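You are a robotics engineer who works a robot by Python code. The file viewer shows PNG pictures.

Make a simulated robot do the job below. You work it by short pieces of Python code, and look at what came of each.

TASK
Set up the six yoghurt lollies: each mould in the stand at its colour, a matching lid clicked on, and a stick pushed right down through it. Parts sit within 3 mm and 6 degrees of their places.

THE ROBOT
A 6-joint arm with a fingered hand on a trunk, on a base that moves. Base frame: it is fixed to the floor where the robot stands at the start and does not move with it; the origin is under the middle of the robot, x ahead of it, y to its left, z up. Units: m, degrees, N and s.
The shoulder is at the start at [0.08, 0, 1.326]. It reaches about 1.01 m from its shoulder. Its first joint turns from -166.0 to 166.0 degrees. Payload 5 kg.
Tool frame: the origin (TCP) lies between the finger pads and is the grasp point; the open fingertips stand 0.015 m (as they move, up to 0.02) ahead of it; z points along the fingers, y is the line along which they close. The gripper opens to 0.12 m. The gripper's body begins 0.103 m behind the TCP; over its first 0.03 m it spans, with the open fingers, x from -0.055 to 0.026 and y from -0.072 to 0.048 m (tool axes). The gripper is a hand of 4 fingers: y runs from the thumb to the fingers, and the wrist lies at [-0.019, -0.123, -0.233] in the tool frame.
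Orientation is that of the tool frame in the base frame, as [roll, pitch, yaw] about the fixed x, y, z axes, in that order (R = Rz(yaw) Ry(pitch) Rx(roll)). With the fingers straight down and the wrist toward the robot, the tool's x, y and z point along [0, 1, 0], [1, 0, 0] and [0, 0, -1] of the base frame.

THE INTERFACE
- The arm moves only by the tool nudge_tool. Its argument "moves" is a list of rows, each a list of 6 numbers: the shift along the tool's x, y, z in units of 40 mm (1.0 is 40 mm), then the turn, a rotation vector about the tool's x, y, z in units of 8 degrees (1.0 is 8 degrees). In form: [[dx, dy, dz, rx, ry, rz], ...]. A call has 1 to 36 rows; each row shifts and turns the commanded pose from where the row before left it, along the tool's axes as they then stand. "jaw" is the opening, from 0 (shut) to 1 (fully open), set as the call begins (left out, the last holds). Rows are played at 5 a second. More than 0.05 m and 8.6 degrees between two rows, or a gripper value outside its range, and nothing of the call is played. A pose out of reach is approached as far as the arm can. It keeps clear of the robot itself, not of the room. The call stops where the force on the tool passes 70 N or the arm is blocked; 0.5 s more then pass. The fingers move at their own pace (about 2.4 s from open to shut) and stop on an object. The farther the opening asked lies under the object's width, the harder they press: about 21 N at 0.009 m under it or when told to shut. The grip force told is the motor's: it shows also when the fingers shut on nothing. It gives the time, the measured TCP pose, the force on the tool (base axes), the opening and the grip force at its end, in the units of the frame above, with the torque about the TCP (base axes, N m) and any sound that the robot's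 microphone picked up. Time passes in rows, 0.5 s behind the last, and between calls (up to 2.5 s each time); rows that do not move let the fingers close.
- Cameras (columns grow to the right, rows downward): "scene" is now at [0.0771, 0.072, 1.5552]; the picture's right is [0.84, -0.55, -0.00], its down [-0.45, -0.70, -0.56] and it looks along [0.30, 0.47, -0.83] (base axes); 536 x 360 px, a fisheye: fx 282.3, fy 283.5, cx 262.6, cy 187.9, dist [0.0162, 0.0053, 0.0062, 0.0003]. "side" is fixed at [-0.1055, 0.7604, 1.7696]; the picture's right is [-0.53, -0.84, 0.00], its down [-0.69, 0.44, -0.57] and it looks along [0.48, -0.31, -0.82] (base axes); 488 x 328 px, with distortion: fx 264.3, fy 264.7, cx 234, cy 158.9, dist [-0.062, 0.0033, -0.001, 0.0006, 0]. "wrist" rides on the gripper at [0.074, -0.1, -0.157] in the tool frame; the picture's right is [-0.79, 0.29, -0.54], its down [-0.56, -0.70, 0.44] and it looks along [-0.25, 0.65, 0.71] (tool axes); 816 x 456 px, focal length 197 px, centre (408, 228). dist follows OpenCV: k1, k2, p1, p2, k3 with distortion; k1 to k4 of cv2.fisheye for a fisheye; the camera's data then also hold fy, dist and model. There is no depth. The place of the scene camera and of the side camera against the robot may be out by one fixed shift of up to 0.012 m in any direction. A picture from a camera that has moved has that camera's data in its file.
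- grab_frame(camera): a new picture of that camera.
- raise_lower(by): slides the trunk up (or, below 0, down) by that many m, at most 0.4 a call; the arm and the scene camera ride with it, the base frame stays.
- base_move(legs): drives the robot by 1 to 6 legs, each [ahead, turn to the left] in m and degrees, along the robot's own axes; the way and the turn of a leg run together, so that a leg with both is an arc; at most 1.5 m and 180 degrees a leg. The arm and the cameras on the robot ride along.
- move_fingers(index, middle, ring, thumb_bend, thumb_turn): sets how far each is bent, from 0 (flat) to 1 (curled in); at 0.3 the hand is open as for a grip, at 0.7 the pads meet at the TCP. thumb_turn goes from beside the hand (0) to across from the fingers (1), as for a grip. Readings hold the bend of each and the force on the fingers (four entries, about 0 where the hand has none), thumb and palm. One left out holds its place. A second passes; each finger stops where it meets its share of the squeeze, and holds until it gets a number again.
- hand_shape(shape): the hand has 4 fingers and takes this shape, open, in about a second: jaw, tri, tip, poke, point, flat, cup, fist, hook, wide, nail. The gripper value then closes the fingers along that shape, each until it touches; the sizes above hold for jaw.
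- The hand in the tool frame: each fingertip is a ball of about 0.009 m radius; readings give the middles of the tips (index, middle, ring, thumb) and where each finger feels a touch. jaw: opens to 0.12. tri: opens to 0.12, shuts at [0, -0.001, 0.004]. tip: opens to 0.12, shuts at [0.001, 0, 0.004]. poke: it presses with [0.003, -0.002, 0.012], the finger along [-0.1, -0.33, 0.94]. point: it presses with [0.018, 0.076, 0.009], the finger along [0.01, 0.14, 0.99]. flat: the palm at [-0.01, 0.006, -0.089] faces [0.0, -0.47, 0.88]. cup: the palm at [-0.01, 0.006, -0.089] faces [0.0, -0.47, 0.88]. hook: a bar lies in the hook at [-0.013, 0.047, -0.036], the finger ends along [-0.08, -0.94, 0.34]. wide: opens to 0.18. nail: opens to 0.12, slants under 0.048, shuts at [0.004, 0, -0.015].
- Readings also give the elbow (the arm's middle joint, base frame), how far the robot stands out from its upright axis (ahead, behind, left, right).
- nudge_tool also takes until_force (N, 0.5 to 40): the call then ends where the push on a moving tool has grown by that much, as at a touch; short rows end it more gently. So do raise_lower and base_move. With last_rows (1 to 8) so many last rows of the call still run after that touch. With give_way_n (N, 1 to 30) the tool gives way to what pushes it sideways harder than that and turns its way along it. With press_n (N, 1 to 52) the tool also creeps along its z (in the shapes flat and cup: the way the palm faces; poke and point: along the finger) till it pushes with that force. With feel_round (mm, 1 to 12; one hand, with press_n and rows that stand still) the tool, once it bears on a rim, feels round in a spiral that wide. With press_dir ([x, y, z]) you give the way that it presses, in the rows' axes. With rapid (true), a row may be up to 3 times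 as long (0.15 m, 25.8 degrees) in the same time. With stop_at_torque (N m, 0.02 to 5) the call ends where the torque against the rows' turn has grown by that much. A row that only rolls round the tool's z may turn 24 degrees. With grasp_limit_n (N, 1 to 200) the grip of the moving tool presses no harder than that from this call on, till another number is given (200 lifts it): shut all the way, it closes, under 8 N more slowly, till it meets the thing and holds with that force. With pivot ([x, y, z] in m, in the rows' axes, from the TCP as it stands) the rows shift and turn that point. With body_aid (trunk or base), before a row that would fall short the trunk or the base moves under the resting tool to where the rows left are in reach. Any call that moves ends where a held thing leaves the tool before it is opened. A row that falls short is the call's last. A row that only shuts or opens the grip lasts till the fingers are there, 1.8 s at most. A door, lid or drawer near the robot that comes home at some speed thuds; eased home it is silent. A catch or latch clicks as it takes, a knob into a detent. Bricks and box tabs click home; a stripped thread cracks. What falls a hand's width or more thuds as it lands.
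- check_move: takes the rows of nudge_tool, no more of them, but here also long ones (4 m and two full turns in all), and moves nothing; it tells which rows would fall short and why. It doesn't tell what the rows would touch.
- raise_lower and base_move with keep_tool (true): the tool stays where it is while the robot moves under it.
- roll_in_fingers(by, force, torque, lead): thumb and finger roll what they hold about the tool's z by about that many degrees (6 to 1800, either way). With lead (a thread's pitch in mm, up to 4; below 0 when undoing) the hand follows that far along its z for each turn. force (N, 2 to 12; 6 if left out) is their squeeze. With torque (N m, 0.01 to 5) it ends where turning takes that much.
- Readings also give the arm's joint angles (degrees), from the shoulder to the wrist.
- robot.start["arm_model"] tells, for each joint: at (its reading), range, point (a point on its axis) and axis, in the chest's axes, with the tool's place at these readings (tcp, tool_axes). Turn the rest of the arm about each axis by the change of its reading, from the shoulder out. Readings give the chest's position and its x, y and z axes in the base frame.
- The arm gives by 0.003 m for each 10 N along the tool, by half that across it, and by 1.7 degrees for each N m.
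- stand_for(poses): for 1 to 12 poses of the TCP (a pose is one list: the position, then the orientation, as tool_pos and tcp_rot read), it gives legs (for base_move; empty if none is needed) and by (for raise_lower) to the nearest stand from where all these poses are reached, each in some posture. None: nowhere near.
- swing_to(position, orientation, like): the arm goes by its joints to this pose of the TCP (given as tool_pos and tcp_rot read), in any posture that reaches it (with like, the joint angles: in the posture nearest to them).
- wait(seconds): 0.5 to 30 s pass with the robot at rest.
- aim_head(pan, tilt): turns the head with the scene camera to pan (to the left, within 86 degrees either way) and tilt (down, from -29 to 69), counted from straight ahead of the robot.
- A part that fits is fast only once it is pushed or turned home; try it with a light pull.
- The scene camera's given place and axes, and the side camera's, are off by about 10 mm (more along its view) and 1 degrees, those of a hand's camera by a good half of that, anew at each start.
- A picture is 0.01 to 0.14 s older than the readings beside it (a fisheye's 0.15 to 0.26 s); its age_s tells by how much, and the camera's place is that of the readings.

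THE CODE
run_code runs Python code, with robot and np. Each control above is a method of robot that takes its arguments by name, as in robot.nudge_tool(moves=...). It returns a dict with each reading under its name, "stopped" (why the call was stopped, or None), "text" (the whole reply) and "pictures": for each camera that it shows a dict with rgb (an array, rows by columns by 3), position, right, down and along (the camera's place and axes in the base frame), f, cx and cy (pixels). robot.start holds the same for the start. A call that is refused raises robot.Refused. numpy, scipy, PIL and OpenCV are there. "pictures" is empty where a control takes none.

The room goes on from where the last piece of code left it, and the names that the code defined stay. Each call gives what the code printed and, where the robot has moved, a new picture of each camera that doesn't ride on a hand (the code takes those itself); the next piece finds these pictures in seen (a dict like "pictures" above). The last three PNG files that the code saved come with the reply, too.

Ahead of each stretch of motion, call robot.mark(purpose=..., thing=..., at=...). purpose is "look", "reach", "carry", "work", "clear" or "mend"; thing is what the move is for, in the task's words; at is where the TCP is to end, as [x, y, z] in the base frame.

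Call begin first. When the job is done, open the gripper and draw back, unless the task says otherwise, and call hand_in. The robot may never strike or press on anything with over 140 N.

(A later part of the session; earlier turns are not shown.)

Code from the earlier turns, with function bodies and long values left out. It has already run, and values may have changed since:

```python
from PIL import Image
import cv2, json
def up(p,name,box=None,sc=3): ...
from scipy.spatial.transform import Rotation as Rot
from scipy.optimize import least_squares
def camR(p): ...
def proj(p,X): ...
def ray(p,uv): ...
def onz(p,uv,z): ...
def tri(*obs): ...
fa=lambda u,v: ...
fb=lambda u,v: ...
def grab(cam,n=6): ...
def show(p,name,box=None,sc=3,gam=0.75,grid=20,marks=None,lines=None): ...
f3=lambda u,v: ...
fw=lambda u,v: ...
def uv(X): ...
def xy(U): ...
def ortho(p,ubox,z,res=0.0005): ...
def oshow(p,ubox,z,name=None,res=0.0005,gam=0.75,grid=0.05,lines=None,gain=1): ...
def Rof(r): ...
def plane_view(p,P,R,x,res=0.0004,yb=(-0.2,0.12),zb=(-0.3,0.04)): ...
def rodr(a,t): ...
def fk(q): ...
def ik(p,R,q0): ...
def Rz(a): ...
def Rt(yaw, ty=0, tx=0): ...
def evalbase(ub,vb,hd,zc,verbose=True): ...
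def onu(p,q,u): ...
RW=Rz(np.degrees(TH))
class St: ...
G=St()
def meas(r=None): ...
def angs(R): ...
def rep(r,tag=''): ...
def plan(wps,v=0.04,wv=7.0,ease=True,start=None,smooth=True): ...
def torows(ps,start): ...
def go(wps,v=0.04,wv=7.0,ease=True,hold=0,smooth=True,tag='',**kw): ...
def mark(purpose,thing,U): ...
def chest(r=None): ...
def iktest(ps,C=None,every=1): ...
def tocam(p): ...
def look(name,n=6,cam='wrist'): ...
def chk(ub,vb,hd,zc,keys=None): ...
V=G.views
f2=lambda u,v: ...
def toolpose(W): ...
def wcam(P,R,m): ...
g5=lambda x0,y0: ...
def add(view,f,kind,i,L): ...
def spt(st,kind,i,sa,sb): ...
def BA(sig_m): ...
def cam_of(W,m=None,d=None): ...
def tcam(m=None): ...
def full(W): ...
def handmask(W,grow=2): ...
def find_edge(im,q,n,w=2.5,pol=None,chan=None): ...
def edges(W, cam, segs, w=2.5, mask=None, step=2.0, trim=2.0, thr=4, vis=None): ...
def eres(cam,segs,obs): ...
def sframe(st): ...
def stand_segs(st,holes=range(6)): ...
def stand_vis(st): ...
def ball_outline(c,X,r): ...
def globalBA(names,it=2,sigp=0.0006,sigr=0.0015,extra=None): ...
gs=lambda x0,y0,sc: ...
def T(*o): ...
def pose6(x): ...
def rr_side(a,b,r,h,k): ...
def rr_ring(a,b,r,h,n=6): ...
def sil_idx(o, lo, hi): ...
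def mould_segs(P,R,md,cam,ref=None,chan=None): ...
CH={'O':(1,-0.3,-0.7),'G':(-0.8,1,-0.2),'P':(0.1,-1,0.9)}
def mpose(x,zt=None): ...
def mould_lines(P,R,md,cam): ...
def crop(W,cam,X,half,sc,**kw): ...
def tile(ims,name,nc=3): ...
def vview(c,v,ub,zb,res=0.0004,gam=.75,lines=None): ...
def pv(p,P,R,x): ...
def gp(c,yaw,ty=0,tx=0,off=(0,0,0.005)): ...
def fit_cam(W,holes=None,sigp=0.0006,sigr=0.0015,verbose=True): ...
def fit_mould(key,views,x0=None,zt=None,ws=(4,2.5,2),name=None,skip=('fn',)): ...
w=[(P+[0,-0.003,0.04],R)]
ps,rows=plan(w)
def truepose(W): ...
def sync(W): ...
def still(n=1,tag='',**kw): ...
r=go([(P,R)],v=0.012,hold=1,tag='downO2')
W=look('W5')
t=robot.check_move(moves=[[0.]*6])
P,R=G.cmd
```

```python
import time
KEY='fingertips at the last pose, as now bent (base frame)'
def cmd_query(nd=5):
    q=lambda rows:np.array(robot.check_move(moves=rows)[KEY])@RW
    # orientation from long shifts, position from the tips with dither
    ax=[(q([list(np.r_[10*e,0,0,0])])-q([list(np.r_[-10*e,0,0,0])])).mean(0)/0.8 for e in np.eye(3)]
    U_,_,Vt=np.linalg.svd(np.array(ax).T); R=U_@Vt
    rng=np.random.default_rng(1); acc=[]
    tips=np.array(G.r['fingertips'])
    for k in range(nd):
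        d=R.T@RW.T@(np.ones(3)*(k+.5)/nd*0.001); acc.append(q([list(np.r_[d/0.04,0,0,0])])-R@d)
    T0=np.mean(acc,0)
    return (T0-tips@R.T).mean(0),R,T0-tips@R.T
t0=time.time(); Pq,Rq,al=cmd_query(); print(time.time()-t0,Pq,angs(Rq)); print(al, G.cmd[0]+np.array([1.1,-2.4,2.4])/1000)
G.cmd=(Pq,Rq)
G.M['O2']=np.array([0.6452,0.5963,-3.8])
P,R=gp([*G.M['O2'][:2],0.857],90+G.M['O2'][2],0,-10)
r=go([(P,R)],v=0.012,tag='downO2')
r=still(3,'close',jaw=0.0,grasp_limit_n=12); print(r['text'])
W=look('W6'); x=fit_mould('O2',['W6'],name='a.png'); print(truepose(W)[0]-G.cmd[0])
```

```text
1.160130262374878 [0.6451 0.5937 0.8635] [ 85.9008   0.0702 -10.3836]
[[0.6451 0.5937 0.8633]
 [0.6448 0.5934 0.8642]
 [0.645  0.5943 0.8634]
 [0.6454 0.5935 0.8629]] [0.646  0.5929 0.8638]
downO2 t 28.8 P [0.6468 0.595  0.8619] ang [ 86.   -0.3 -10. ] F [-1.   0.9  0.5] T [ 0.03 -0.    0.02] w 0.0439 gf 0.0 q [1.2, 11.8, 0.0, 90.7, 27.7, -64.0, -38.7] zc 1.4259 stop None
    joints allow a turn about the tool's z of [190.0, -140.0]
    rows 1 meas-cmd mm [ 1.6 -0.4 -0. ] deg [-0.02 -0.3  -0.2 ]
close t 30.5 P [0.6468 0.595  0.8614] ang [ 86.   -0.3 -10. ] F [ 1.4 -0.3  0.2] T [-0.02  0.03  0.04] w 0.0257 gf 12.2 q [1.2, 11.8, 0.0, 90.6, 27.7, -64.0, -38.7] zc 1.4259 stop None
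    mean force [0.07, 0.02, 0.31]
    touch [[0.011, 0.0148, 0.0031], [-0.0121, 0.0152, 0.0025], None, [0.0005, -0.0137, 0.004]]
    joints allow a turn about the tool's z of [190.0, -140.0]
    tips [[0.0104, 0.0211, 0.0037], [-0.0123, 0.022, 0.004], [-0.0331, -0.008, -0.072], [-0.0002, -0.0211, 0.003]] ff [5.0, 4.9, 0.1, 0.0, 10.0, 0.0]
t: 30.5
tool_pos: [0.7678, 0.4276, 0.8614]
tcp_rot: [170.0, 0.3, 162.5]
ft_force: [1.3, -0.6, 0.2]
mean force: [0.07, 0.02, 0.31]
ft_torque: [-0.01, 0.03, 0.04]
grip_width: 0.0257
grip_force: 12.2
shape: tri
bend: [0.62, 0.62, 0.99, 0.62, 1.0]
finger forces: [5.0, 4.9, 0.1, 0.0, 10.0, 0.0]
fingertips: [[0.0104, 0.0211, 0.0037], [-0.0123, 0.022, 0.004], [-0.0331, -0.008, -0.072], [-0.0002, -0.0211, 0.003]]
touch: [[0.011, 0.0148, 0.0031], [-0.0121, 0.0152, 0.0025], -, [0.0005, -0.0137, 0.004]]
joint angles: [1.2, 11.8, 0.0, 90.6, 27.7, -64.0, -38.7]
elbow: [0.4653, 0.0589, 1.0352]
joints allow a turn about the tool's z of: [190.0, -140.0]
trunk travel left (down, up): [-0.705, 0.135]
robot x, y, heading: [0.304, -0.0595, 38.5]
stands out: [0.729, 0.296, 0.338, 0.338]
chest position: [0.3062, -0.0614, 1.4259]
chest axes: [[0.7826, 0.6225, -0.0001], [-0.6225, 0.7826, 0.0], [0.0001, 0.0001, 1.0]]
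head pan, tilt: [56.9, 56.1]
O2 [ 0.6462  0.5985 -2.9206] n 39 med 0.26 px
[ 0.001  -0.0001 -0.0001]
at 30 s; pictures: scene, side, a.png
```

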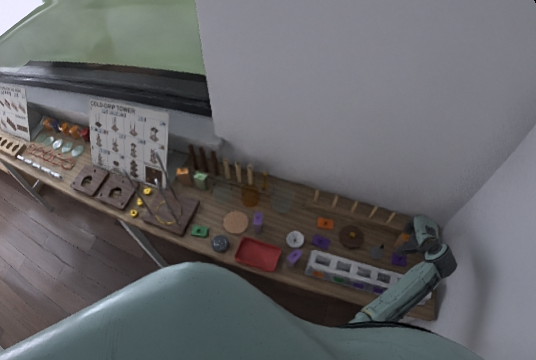

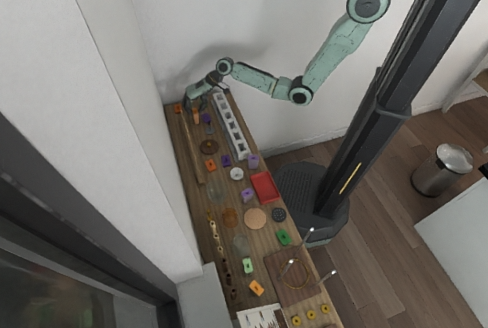

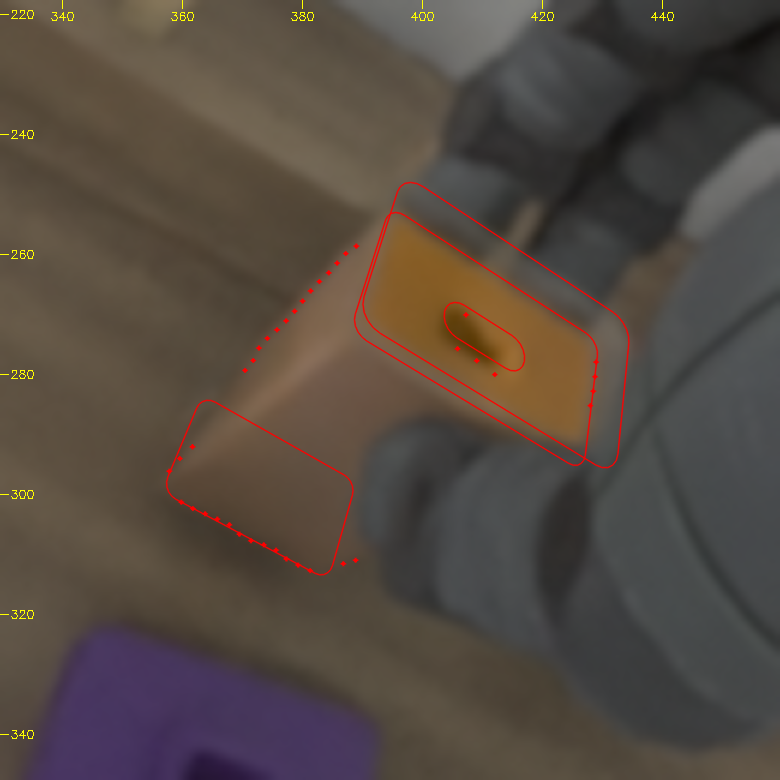

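```python
def handmask(W,grow=2,fingers=True):
    M=np.zeros((456,816),np.uint8); c=tcam(); t=W['tips']
    cv2.fillPoly(M,[np.array([(466,180),(495,168),(600,195),(690,210),(816,262),(816,456),(665,456),(590,390),(540,308),(470,342),(447,348),(430,338),(430,305),(438,275),(465,240)],np.int32)],255)
    def caps(A,B,ra,rb):
        for s_ in np.linspace(0,1,12):
            X=np.array(A)*(1-s_)+np.array(B)*s_; q=proj(c,X)[0]; dpt=(X-c['position'])@c['along']
            cv2.circle(M,(int(round(q[0])),int(round(q[1]))),int(np.ceil((ra*(1-s_)+rb*s_)*197/dpt*1.08)),255,-1)
    for i,x in enumerate((0.008,-0.014,-0.036)):
        if not fingers: break
        if t[i][2]<-0.03: continue
        k=np.array([t[i][0],0.035+0.5*t[i][1],-0.038]); caps([x,0.04,-0.075],k,.013,.011); caps(k,t[i],.011,.008)
    k=np.array([0,-0.016+0.66*t[3][1],-0.018]); k2=np.array([0,-0.034+0.35*t[3][1],-0.045]); caps(k2,k,.0125,.0105); caps(k,t[3],.0105,.008)
    return cv2.dilate(M,np.ones((2*grow+1,2*grow+1),np.uint8))
def hole(i,z=None):
    return sframe(G.st)((i-3.5)*G.st[3],0,G.st[6] if z is None else z)
def rel(T,O): return T[1].T@(O[0]-T[0]),T[1].T@O[1]
def comp(T,O): return T[0]+T[1]@O[0],T[1]@O[1]
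def toolfor(O,H):  # tool pose that puts the held thing (pose H in the tool) at O
    R=O[1]@H[1].T; return O[0]-R@H[0],R
def mask_poly(M,cam,X,grow=2):
    h=cv2.convexHull(np.round(proj(cam,X)).astype(np.int32)); cv2.fillPoly(M,[h],255); cv2.polylines(M,[h],True,255,2*grow+1); return M
def mould_hull(O): return np.r_[rr_ring(G.md[0]+.001,G.md[1]+.001,.003,-.001),rr_ring(G.md[5],G.md[6],.003,G.md[7])]@O[1].T+O[0]
def pert(H,x,piv):
    # turn about the point piv (object frame) and shift, both in tool axes
    c=H[0]+H[1]@np.array(piv); R=Rot.from_rotvec(np.radians(x[3:6])).as_matrix()@H[1]; return c+x[:3]-R@np.array(piv),R
def fit_held(W,H0,segf,piv,sig,ws=(4,2.5,2),skip=(),mask=None,thr=1.5):
    c=tcam(); x=np.zeros(6); M=handmask(W,1,False) if mask is None else mask
    for w in ws:
        ref=pert(H0,x,piv); S=segf(*ref,c,None); ob=[o for o in edges(W,c,S,w=w,mask=M,thr=thr,step=1.5) if S[o[0]][2]['k'] not in skip]
        f=lambda x:np.r_[eres(c,segf(*pert(H0,x,piv),c,ref),ob)/0.6,x/sig]
        o=least_squares(f,x,x_scale=[1e-3]*3+[1]*3,loss='soft_l1',f_scale=0.8); x=o.x
    sd=np.sqrt(np.diag(np.linalg.inv(o.jac.T@o.jac)))
    print('held d mm',np.round(x[:3]*1000,1),'deg',np.round(x[3:],1),'sd',np.round(sd[:3]*1000,1),np.round(sd[3:],1),'n',len(ob),'med %.2f'%(np.median(np.abs(o.fun[:-6]))*.6))
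    return pert(H0,x,piv),ob
G.occupied={}
def scene_mask(W,held=None):
    c=cam_of(W); M=handmask(W)
    if held is not None: mask_poly(M,tcam(),held)
    for i,X in G.occupied.items(): mask_poly(M,c,X)
    W['mask']=M; W['holes']=[i-1 for i in range(1,7) if i not in G.occupied]
def held_mould(name,col,sig=(0.0015,0.001,0.0015,3,3,2)):
    W=look(name); H,ob=fit_held(W,G.H,lambda P,R,c,ref:mould_segs(P,R,G.md,c,ref,CH[col]),(0,0,0.065),np.array(sig),skip=('fn',))
    scene_mask(W,mould_hull(H)); fit_cam(W); c=cam_of(W); T_=truepose(W); O=comp(T_,H)
    print('mould bottom',O[0],'top',O[0]+O[1][:,2]*.07,'rpy',Rot.from_matrix(O[1]).as_euler('xyz',degrees=True),'true-cmd',np.round((T_[0]-G.cmd[0])*1000,1))
    L=mould_lines(*H,G.md,tcam())+[proj(c,[sg[0],sg[1]]) for sg in stand_segs(G.st,W['holes']) if sg[2]['k']=='h' and not sg[2]['off']]
    Image.fromarray(np.hstack([crop(W,tcam(),H[0]+H[1][:,2]*.03,65,6,marks=[o[1] for o in ob],lines=L),crop(W,tcam(),H[0]+H[1][:,2]*.03,65,6)])).save('a.png')
    return W,H
G.H=rel(truepose(V['W6']),mpose(G.M['O2'],G.zb)); G.psi=np.degrees(G.st[2])
Ptop=toolfor((hole(5,0.852),Rz(G.psi)),G.H); Pend=toolfor((hole(5,0.798),Rz(G.psi)),G.H)
mark('carry','orange mould',Pend[0])
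P,R=G.cmd
w=[(P+[0,-0.002,0.03],R),(P+[0.004,-0.05,0.066],R),Ptop]; ps,rows=plan(w,v=0.025); iktest(ps,every=4)
r=go(w,v=0.025,hold=3,tag='carry'); print(r['fingertips'],r.get('touch'))
W,H=held_mould('W7','O'); show(W,'w.png',sc=2,grid=50)
```

```text
0 [0.645 0.595 0.871] [  1.  12.  92.  28. -65. -38.] 0.0000 elbow [0.44 0.17 1.04]
4 [0.65  0.541 0.928] [  6.   9. 106.  29. -77. -37.] 0.0000 elbow [0.43 0.15 1.03]
8 [0.657 0.455 0.923] [ 17.   2. 113.  36. -84. -47.] 0.0000 elbow [0.41 0.11 1.02]
9 [0.658 0.446 0.922] [ 18.   2. 113.  37. -85. -48.] 0.0000 elbow [0.4  0.1  1.02]
carry t 33.2 P [0.6571 0.4448 0.9237] ang [89.1 -0.2 -9.9] F [-0.7  0.2 -0.7] T [-0.05 -0.01 -0.01] w 0.0253 gf 11.9 q [18.1, 1.9, 0.0, 113.6, 36.9, -85.1, -48.1] zc 1.4259 stop None
    mean force [-0.24, -0.13, -0.79]
    touch [[0.0108, 0.014, 0.0025], [-0.0117, 0.0158, 0.0024], None, [-0.0001, -0.0139, 0.0041]]
    joints allow a turn about the tool's z of [130.0, -50.0]
    rows 13 meas-cmd mm [-0.4 -0.9  1.9] deg [-0.06  0.06 -0.03]
[[0.0104, 0.0211, 0.0037], [-0.0126, 0.0218, 0.0043], [-0.0329, -0.0048, -0.0784], [-0.0002, -0.0211, 0.003]] [[0.0108, 0.014, 0.0025], [-0.0117, 0.0158, 0.0024], None, [-0.0001, -0.0139, 0.0041]]
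held d mm [ 0.6  0.7 -0.1] deg [-2.3 -1.4  0.2] sd [0.4 0.6 1. ] [0.4 0.6 0.7] n 76 med 0.17
cam fit n 630 rms 0.25 d [ 0.5 -0.  -0.5 -4.9 -1.4  0.3]
mould bottom [0.6575 0.4492 0.8535] top [0.6558 0.4469 0.9235] rpy [ 1.9398 -1.3205 -1.1612] true-cmd [-0.  -0.2  1.3]
at 33 s; pictures: scene, side, a.png, w.png
```

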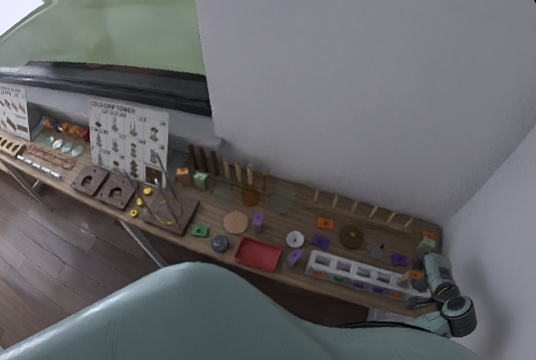

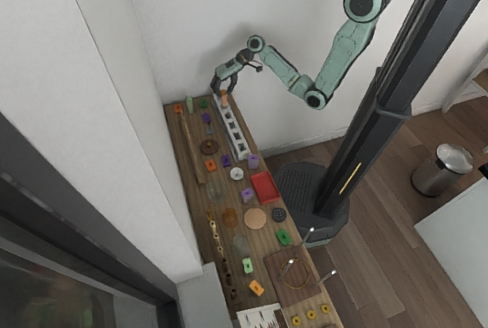

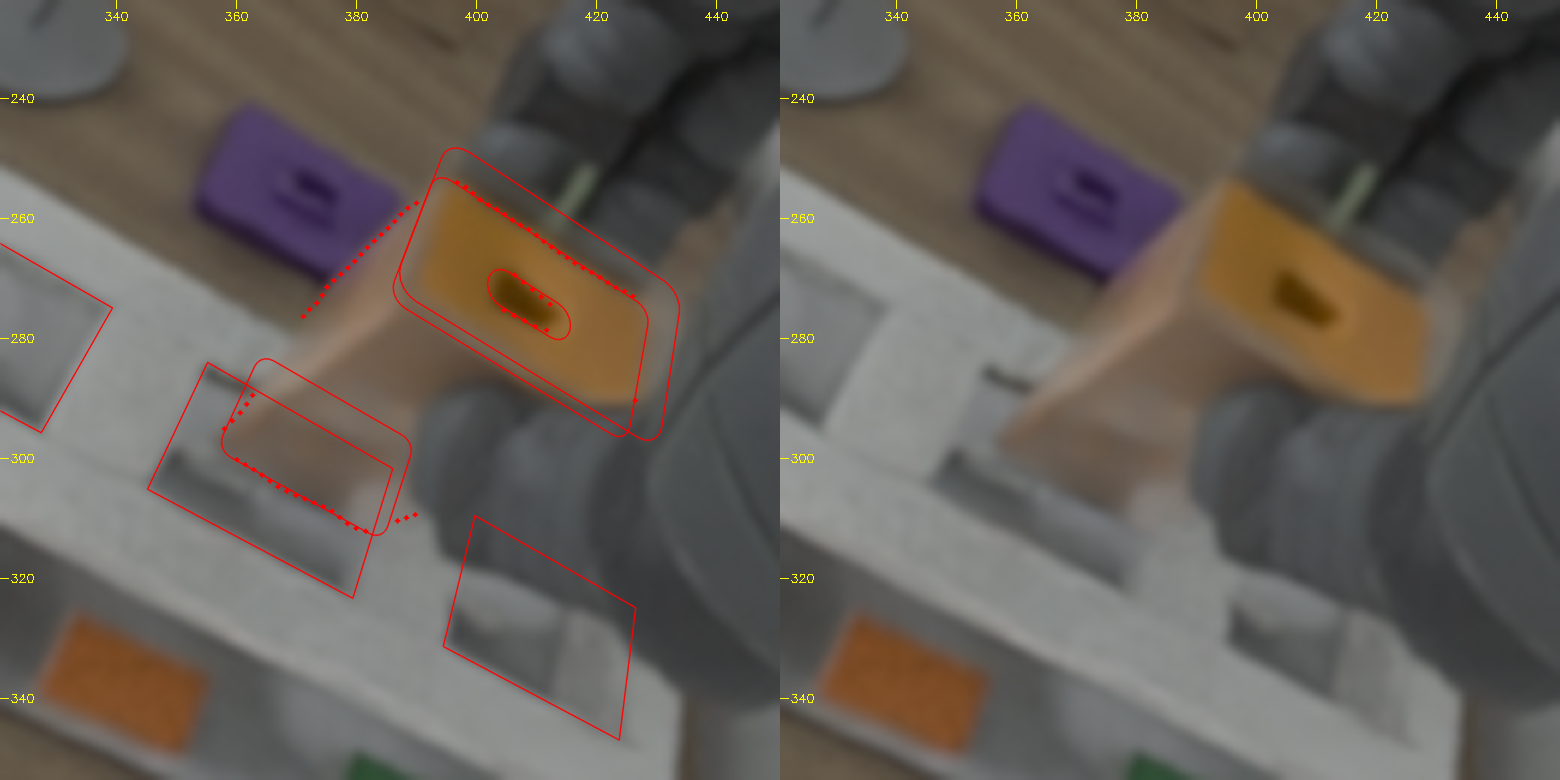

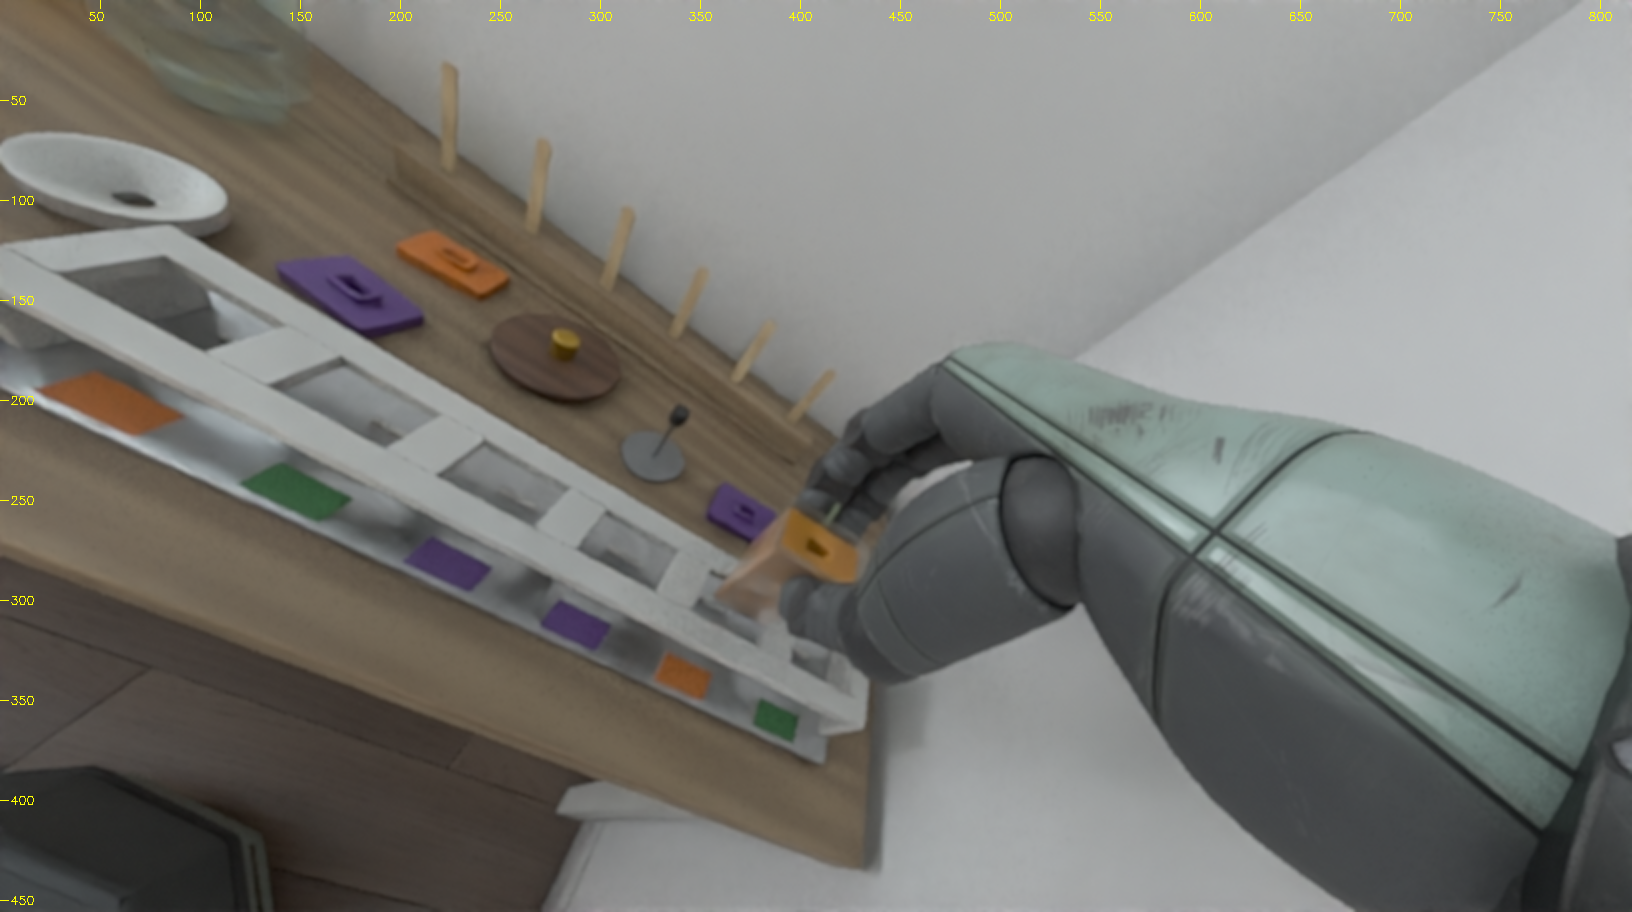

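```python
names=['W0','W1','W2','W3','W7']; globalBA(names,2)
G.psi=np.degrees(G.st[2])
H,ob=fit_held(V['W7'],G.H,lambda P,R,c,ref:mould_segs(P,R,G.md,c,ref,CH['O']),(0,0,0.065),np.array((0.0015,0.001,0.0015,3,3,2)),skip=('fn',))
O=comp(truepose(V['W7']),H); print(O[0],Rot.from_matrix(O[1]).as_euler('xyz',degrees=True),hole(5),truepose(V['W7'])[0]-G.cmd[0], angs(truepose(V['W7'])[1]),angs(G.cmd[1]))
for k in ('P2','O2','G2'): fit_mould(k,{'P2':['W1','W2','W3'],'O2':['W0','W1','W4','W5'],'G2':['W0','W1']}[k])
```

```text
cost 155.4 m [-0.3151 13.3588  4.8398] [ 0.7045 -0.4135 -0.0962]
sd [0.7727 0.8324 1.1771] [0.1342 0.0677 0.1496]
st [ 0.5537  0.4469 -0.0113  0.0678  0.023   0.0139  0.8415  0.2075  0.028   0.8    -0.031   0.0157  0.0077]
sd [0.0008 0.001  0.0027 0.0002 0.0001 0.0001 0.0018 0.002  0.0001 0.0001 0.    ]
tips [ 0.4  0.4 -0.3 -0.2  0.1  0.2  0.4 -0.2  0.1 -0.  -0.5  0.1  0.1  0.1]
W0 255 0.27 [ 0.2 -0.  -0.4 -0.1 -1.  -0.1]
W1 323 0.22 [-0.2  0.  -0.1  1.1 -0.5  0.5]
W2 331 0.27 [ 0.2 -0.4  0.1 -0.7  0.3 -0.3]
W3 343 0.21 [-0.3  0.6  0.4 -0.2  0.8 -0.4]
W7 637 0.23 [ 0.1 -0.2 -0.1 -1.5 -0.9  0.1]
held d mm [ 0.8  0.5 -0.4] deg [-2.  -1.3  0.2] sd [0.4 0.7 1. ] [0.4 0.6 0.8] n 76 med 0.19
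[0.6567 0.4488 0.8542] [ 1.8728 -1.2201 -1.1163] [0.6554 0.4458 0.8415] [-0.0004 -0.0003  0.0017] [89.0315 -0.2408 -9.8218] [89.1333 -0.2564 -9.9574]
P2 [ 0.2952  0.4303 67.6264] n 333 med 0.32 px
O2 [ 0.6442  0.5965 -3.8425] n 208 med 0.38 px
G2 [  0.7303   0.603  -15.608 ] n 105 med 0.32 px
at 33 s; pictures: none, as the robot has not moved
```

```python
def play(ps,tag='',hold=0,**kw):
    rows=torows(ps,G.cmd)+[[0.]*6]*hold; assert len(rows)<=36,len(rows)
    r=robot.nudge_tool(moves=rows,**kw); rep(r,tag)
    if r['stopped'] is None and 'press_n' not in kw and 'give_way_n' not in kw: G.cmd=ps[-1]
    else: G.cmd=cmd_query()[:2]
    P,R=meas(r); print('    rows',len(rows),'meas-cmd mm',np.round((P-G.cmd[0])*1000,1),'deg',np.round(np.degrees(Rot.from_matrix(R@G.cmd[1].T).as_rotvec()),2),'cmd-last',np.round((G.cmd[0]-ps[-1][0])*1000,1))
    return r
def blend(A,B,f):
    return A[0]+(B[0]-A[0])*f,Rot.from_rotvec(Rot.from_matrix(B[1]@A[1].T).as_rotvec()*f).as_matrix()@A[1]
def insert_path(H,xy_,yaw,zs,nb=2):
    O0=comp(G.cmd,H); out=[]
    for k,z in enumerate(zs):
        f=min(1,(k+1)/nb); O=blend(O0,(np.array([xy_[0],xy_[1],z]),Rz(yaw)),f); O[0][2]=z; out.append(toolfor(O,H))
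    return out
G.H=H
zs=np.r_[0.850,0.8465,np.arange(0.842,0.806,-0.005),np.arange(0.805,0.7945,-0.0015)]
r=play(insert_path(H,hole(5),G.psi,zs),'insert',until_force=3); print(r['text'][:300]); print(r['fingertips'],r.get('touch'))
W,H2=held_mould('W8','O')
```

```text
insert t 36.8 P [0.6555 0.4444 0.8712] ang [89.3  1.  -8.1] F [ 1.2  1.7 -0.1] T [ 0.03 -0.03 -0.02] w 0.0244 gf 11.9 q [17.7, 1.1, 0.0, 106.3, 36.6, -80.3, -51.9] zc 1.4259 stop stopped in row 15: the force on the tool changed by as much as was asked; the commanded pose now lies on the row's line, as far along as the tool got
    touch [[0.0105, 0.0149, 0.0031], [-0.0115, 0.0148, 0.0041], None, [0.0, -0.0128, 0.0048]]
    joints allow a turn about the tool's z of [140.0, -70.0]
    stopped in row 15 the force on the tool changed by as much as was asked; the commanded pose now lies on the row's line, as far along as the tool got
    rows 18 meas-cmd mm [-1.8 -0.3  0.4] deg [ 0.16  0.03 -0.18] cmd-last [-0.   0.1  6.9]
t: 36.8
tool_pos: [0.7411, 0.2791, 0.8712]
tcp_rot: [171.9, -1.0, 165.8]
ft_force: [1.6, 1.4, -0.1]
ft_torque: [0.02, -0.04, -0.02]
grip_width: 0.0244
grip_force: 11.9
shape: tri
bend: [0.62, 0.61, 1.0, 0.62, 1.0]
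finger forces: [6.1, 5.0, 0.0, 0.0, 9.5, 0.1]
fingertips: [[0.0104, 0.0211, 0.0037], [
[[0.0104, 0.0211, 0.0037], [-0.0109, 0.0218, 0.0049], [-0.0329, -0.0048, -0.0784], [-0.0002, -0.0211, 0.003]] [[0.0105, 0.0149, 0.0031], [-0.0115, 0.0148, 0.0041], None, [0.0, -0.0128, 0.0048]]
held d mm [-0.1  0.1 -0.2] deg [-1.  -1.8  1.2] sd [0.6 0.6 1. ] [1.5 1.3 1.1] n 50 med 0.19
cam fit n 660 rms 0.25 d [ 0.7 -0.1  0.4 -2.1  0.7 -0.3]
mould bottom [0.6564 0.4466 0.8022] top [0.6545 0.4455 0.8722] rpy [ 1.0169 -1.4827 -2.3736] true-cmd [-0.9 -0.4  0.5]
at 37 s; pictures: scene, side, a.png
```

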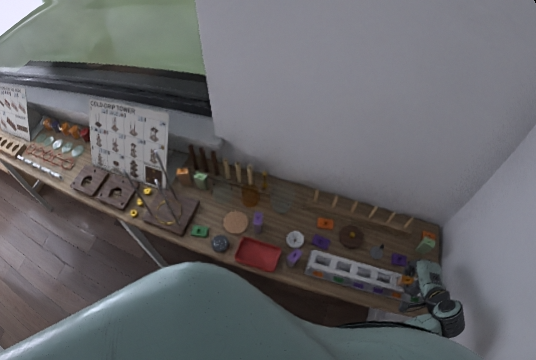

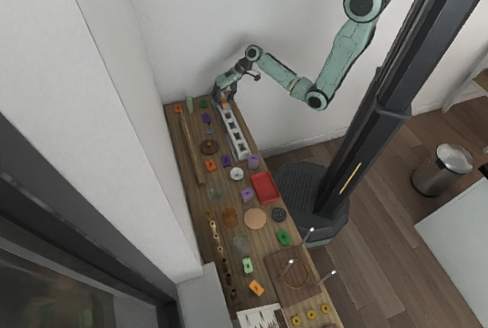

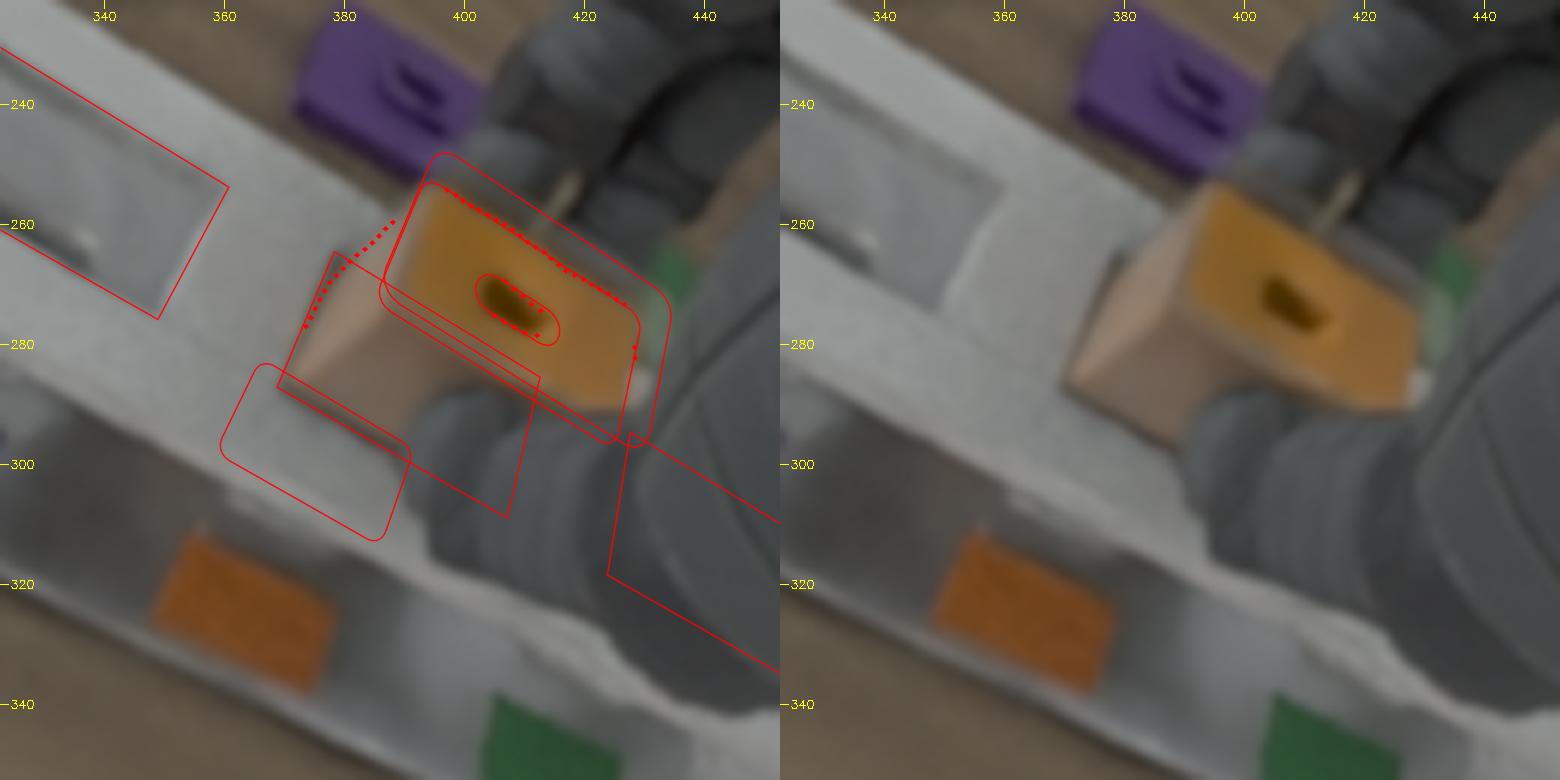

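```python
P,R=G.cmd
r=play([(P+[0.0004*min(k,2),0,-0.0007*k],R) for k in range(1,7)],'seat',until_force=4,hold=0); print(r['fingertips'],r.get('touch'),r['finger forces'])
```

```text
seat t 38.5 P [0.6586 0.445  0.8689] ang [89.3  1.  -8.2] F [0.1 0.8 1.3] T [-0.03 -0.03  0.02] w 0.0246 gf 12.0 q [17.8, 1.3, 0.0, 105.9, 36.6, -80.3, -52.1] zc 1.4259 stop stopped in row 6: the force on the tool changed by as much as was asked; the commanded pose now lies on the row's line, as far along as the tool got
    touch [[0.0115, 0.015, 0.0028], [-0.0114, 0.0148, 0.004], None, [0.0002, -0.0134, 0.0036]]
    joints allow a turn about the tool's z of [140.0, -70.0]
    stopped in row 6 the force on the tool changed by as much as was asked; the commanded pose now lies on the row's line, as far along as the tool got
    rows 6 meas-cmd mm [ 0.5  0.4 -0.7] deg [ 0.25  0.06 -0.17] cmd-last [ 0. -0.  3.]
[[0.0104, 0.0211, 0.0037], [-0.0109, 0.0218, 0.0049], [-0.0329, -0.0048, -0.0784], [-0.0002, -0.0211, 0.003]] [[0.0115, 0.015, 0.0028], [-0.0114, 0.0148, 0.004], None, [0.0002, -0.0134, 0.0036]] [5.8, 5.1, 0.0, 0.1, 10.2, 0.0]
at 38 s; pictures: scene, side
```

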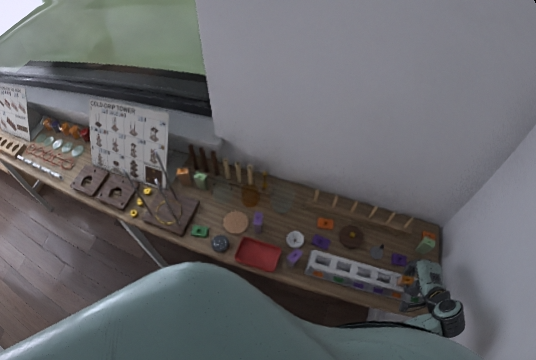

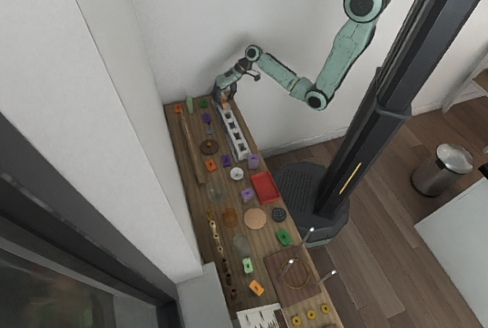

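```python
G.zs=G.zb+0.008
G.occupied[5]=mould_hull((hole(5,G.zs),Rz(G.psi)))
def go2(pre,wps,v=0.035,wv=7.0,hold=2,tag='',test=True,**kw):
    ps,rows=plan(wps,v,wv); ps=[G.cmd]*pre+ps
    t=robot.check_move(moves=torows(ps,G.cmd))['text'].split('\n')[0]
    if 'every row' not in t: print('CHECK',t); iktest(ps,every=2); raise Exception('not in reach')
    return play(ps,tag,hold=hold,**kw)
G.M['G2']=np.array([0.7303,0.603,-15.4])
P,R=G.cmd
mark('clear','orange mould',P+[0,0,0.04])
r=go2(2,[(P+[0,0,0.042],R)],v=0.02,hold=0,jaw=0.37,tag='release')
Pg,Rg=gp([*G.M['G2'][:2],0.858],90+G.M['G2'][2])
mark('reach','green mould',Pg)
r=go2(0,[(Pg+[0,0,0.035],Rg)],tag='preG2',hold=3)
W=look('W9'); x=fit_mould('G2',['W9'],name='a.png'); x=fit_mould('G2',['W9','W0','W1']); show(W,'w.png',sc=2,grid=50); print(truepose(W)[0]-G.cmd[0])
```

```text
release t 41.3 P [0.658  0.4451 0.913 ] ang [89.3  1.  -8.2] F [-0.6 -0.1 -0.8] T [0.02 0.01 0.02] w 0.0458 gf 0.1 q [17.8, 2.9, 0.0, 111.4, 36.1, -86.0, -47.9] zc 1.4259 stop None
    joints allow a turn about the tool's z of [130.0, -50.0]
    rows 7 meas-cmd mm [-0.1  0.5  1.4] deg [ 0.25  0.06 -0.17] cmd-last [0. 0. 0.]
preG2 t 43.4 P [0.7282 0.6042 0.9005] ang [74.9  0.1  0.2] F [ 0.2 -0.4  0.4] T [-0.04 -0.01 -0.04] w 0.0458 gf 0.0 q [3.1, 24.3, 0.0, 82.9, 15.9, -73.9, -25.9] zc 1.4259 stop None
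    mean force [0.35, 0.0, -0.25]
    joints allow a turn about the tool's z of [130.0, -70.0]
    rows 10 meas-cmd mm [-2.1  1.2  2.5] deg [-0.17  0.15  0.3 ] cmd-last [0. 0. 0.]
G2 [ 0.7306  0.6024 -8.6098] n 14 med 0.49 px
G2 [  0.73     0.6026 -12.2425] n 119 med 0.39 px
[-0.0023  0.0007  0.0025]
at 43 s; pictures: scene, side, a.png, w.png
```

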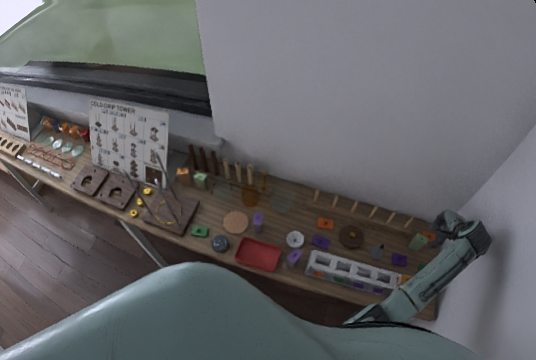

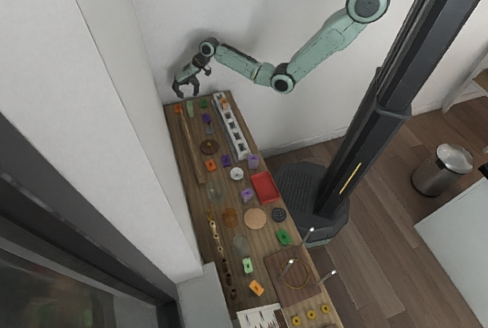

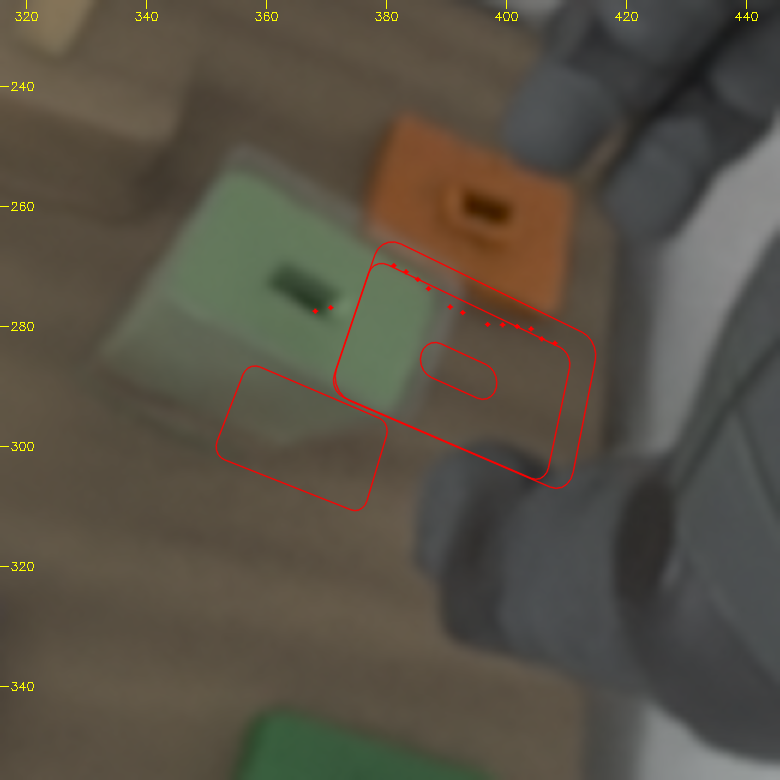

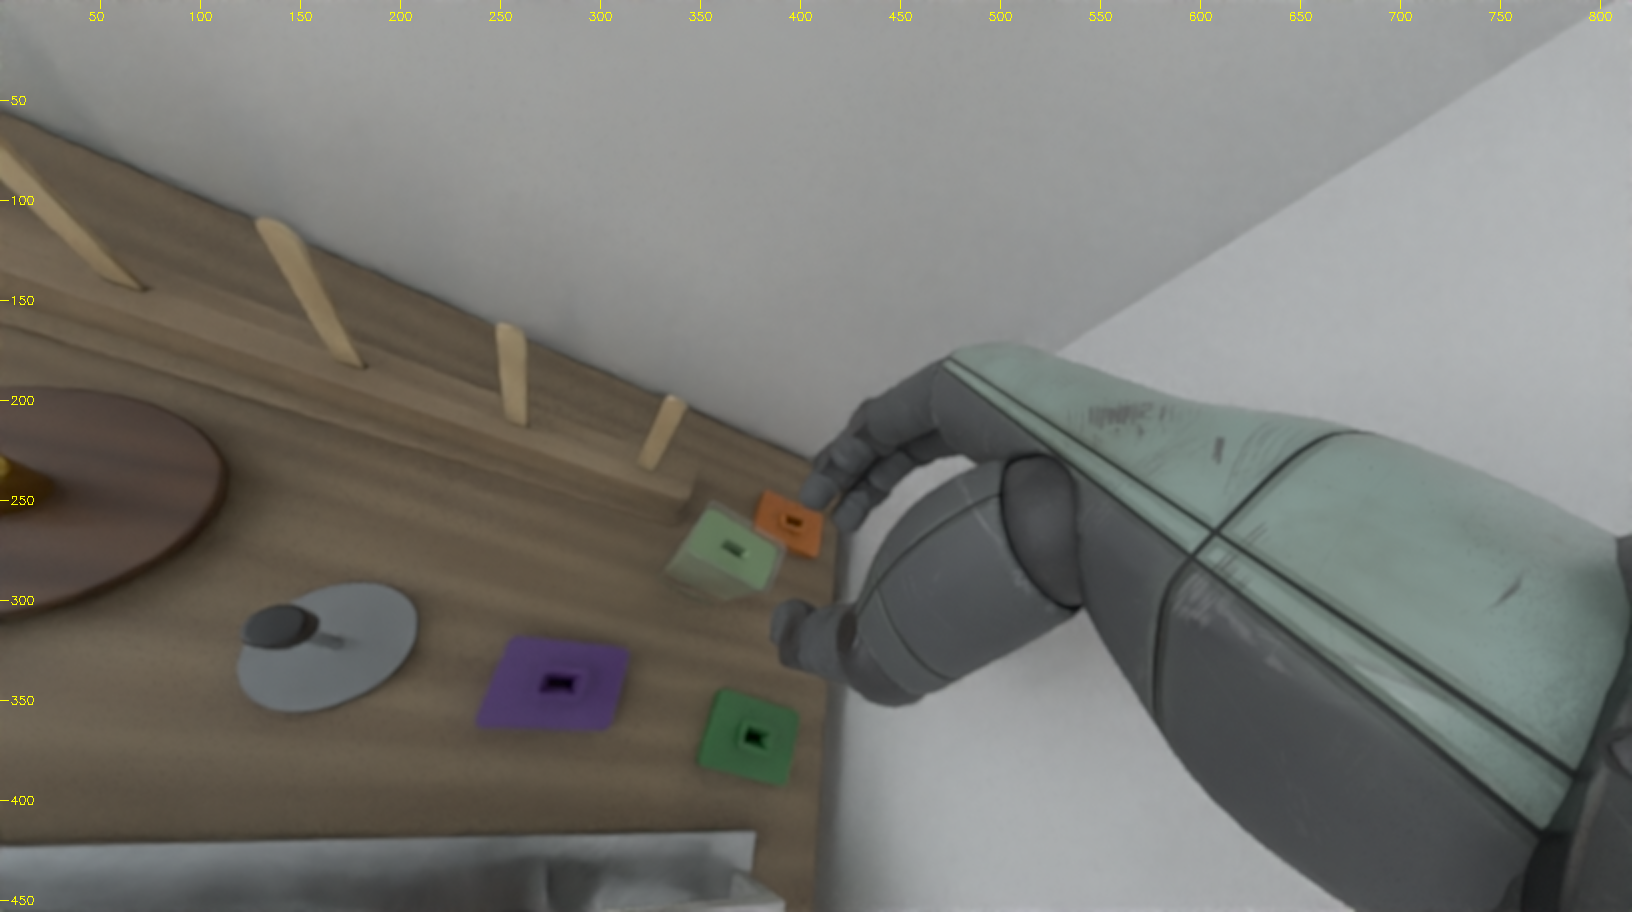

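```python
c=full(W)
L=[proj(c,[[u,0.662,0.817],[u,0.662,0.893]]) for u in (0.308,0.376,0.444,0.512,0.581,0.649)]
mk=proj(c,[[0.6496,0.5448,0.802],[0.5638,0.5481,0.8482],[0.757,0.531,0.802],[0.755,0.668,0.802]])
show(W,'w.png',(0,80,500,456),sc=3,marks=mk,lines=L+mould_lines(*mpose(G.M['G2'],G.zb),G.md,c))
print(onz(c,(366.5,274),0.863),onz(c,(396.5,260),0.802),onz(c,(377,368),0.802),onz(c,(280,341),0.802))
S=look('S9',6,'scene'); D=look('D9',6,'side')
tile([show(V[n],None,(160,80,240,140),sc=8,grid=10) for n in ('D0','D1','D3','D9')],'a.png',2)
tile([show(V[n],None,b,sc=8,grid=10) for n,b in (('S3',(380,210,460,280)),('S9',(380,210,460,280)))],'b.png',2)
```

```text
[0.6994 0.6088 0.863 ] [0.7632 0.6655 0.802 ] [0.7557 0.5285 0.802 ] [0.6489 0.5439 0.802 ]
at 43 s; pictures: w.png, a.png, b.png
```

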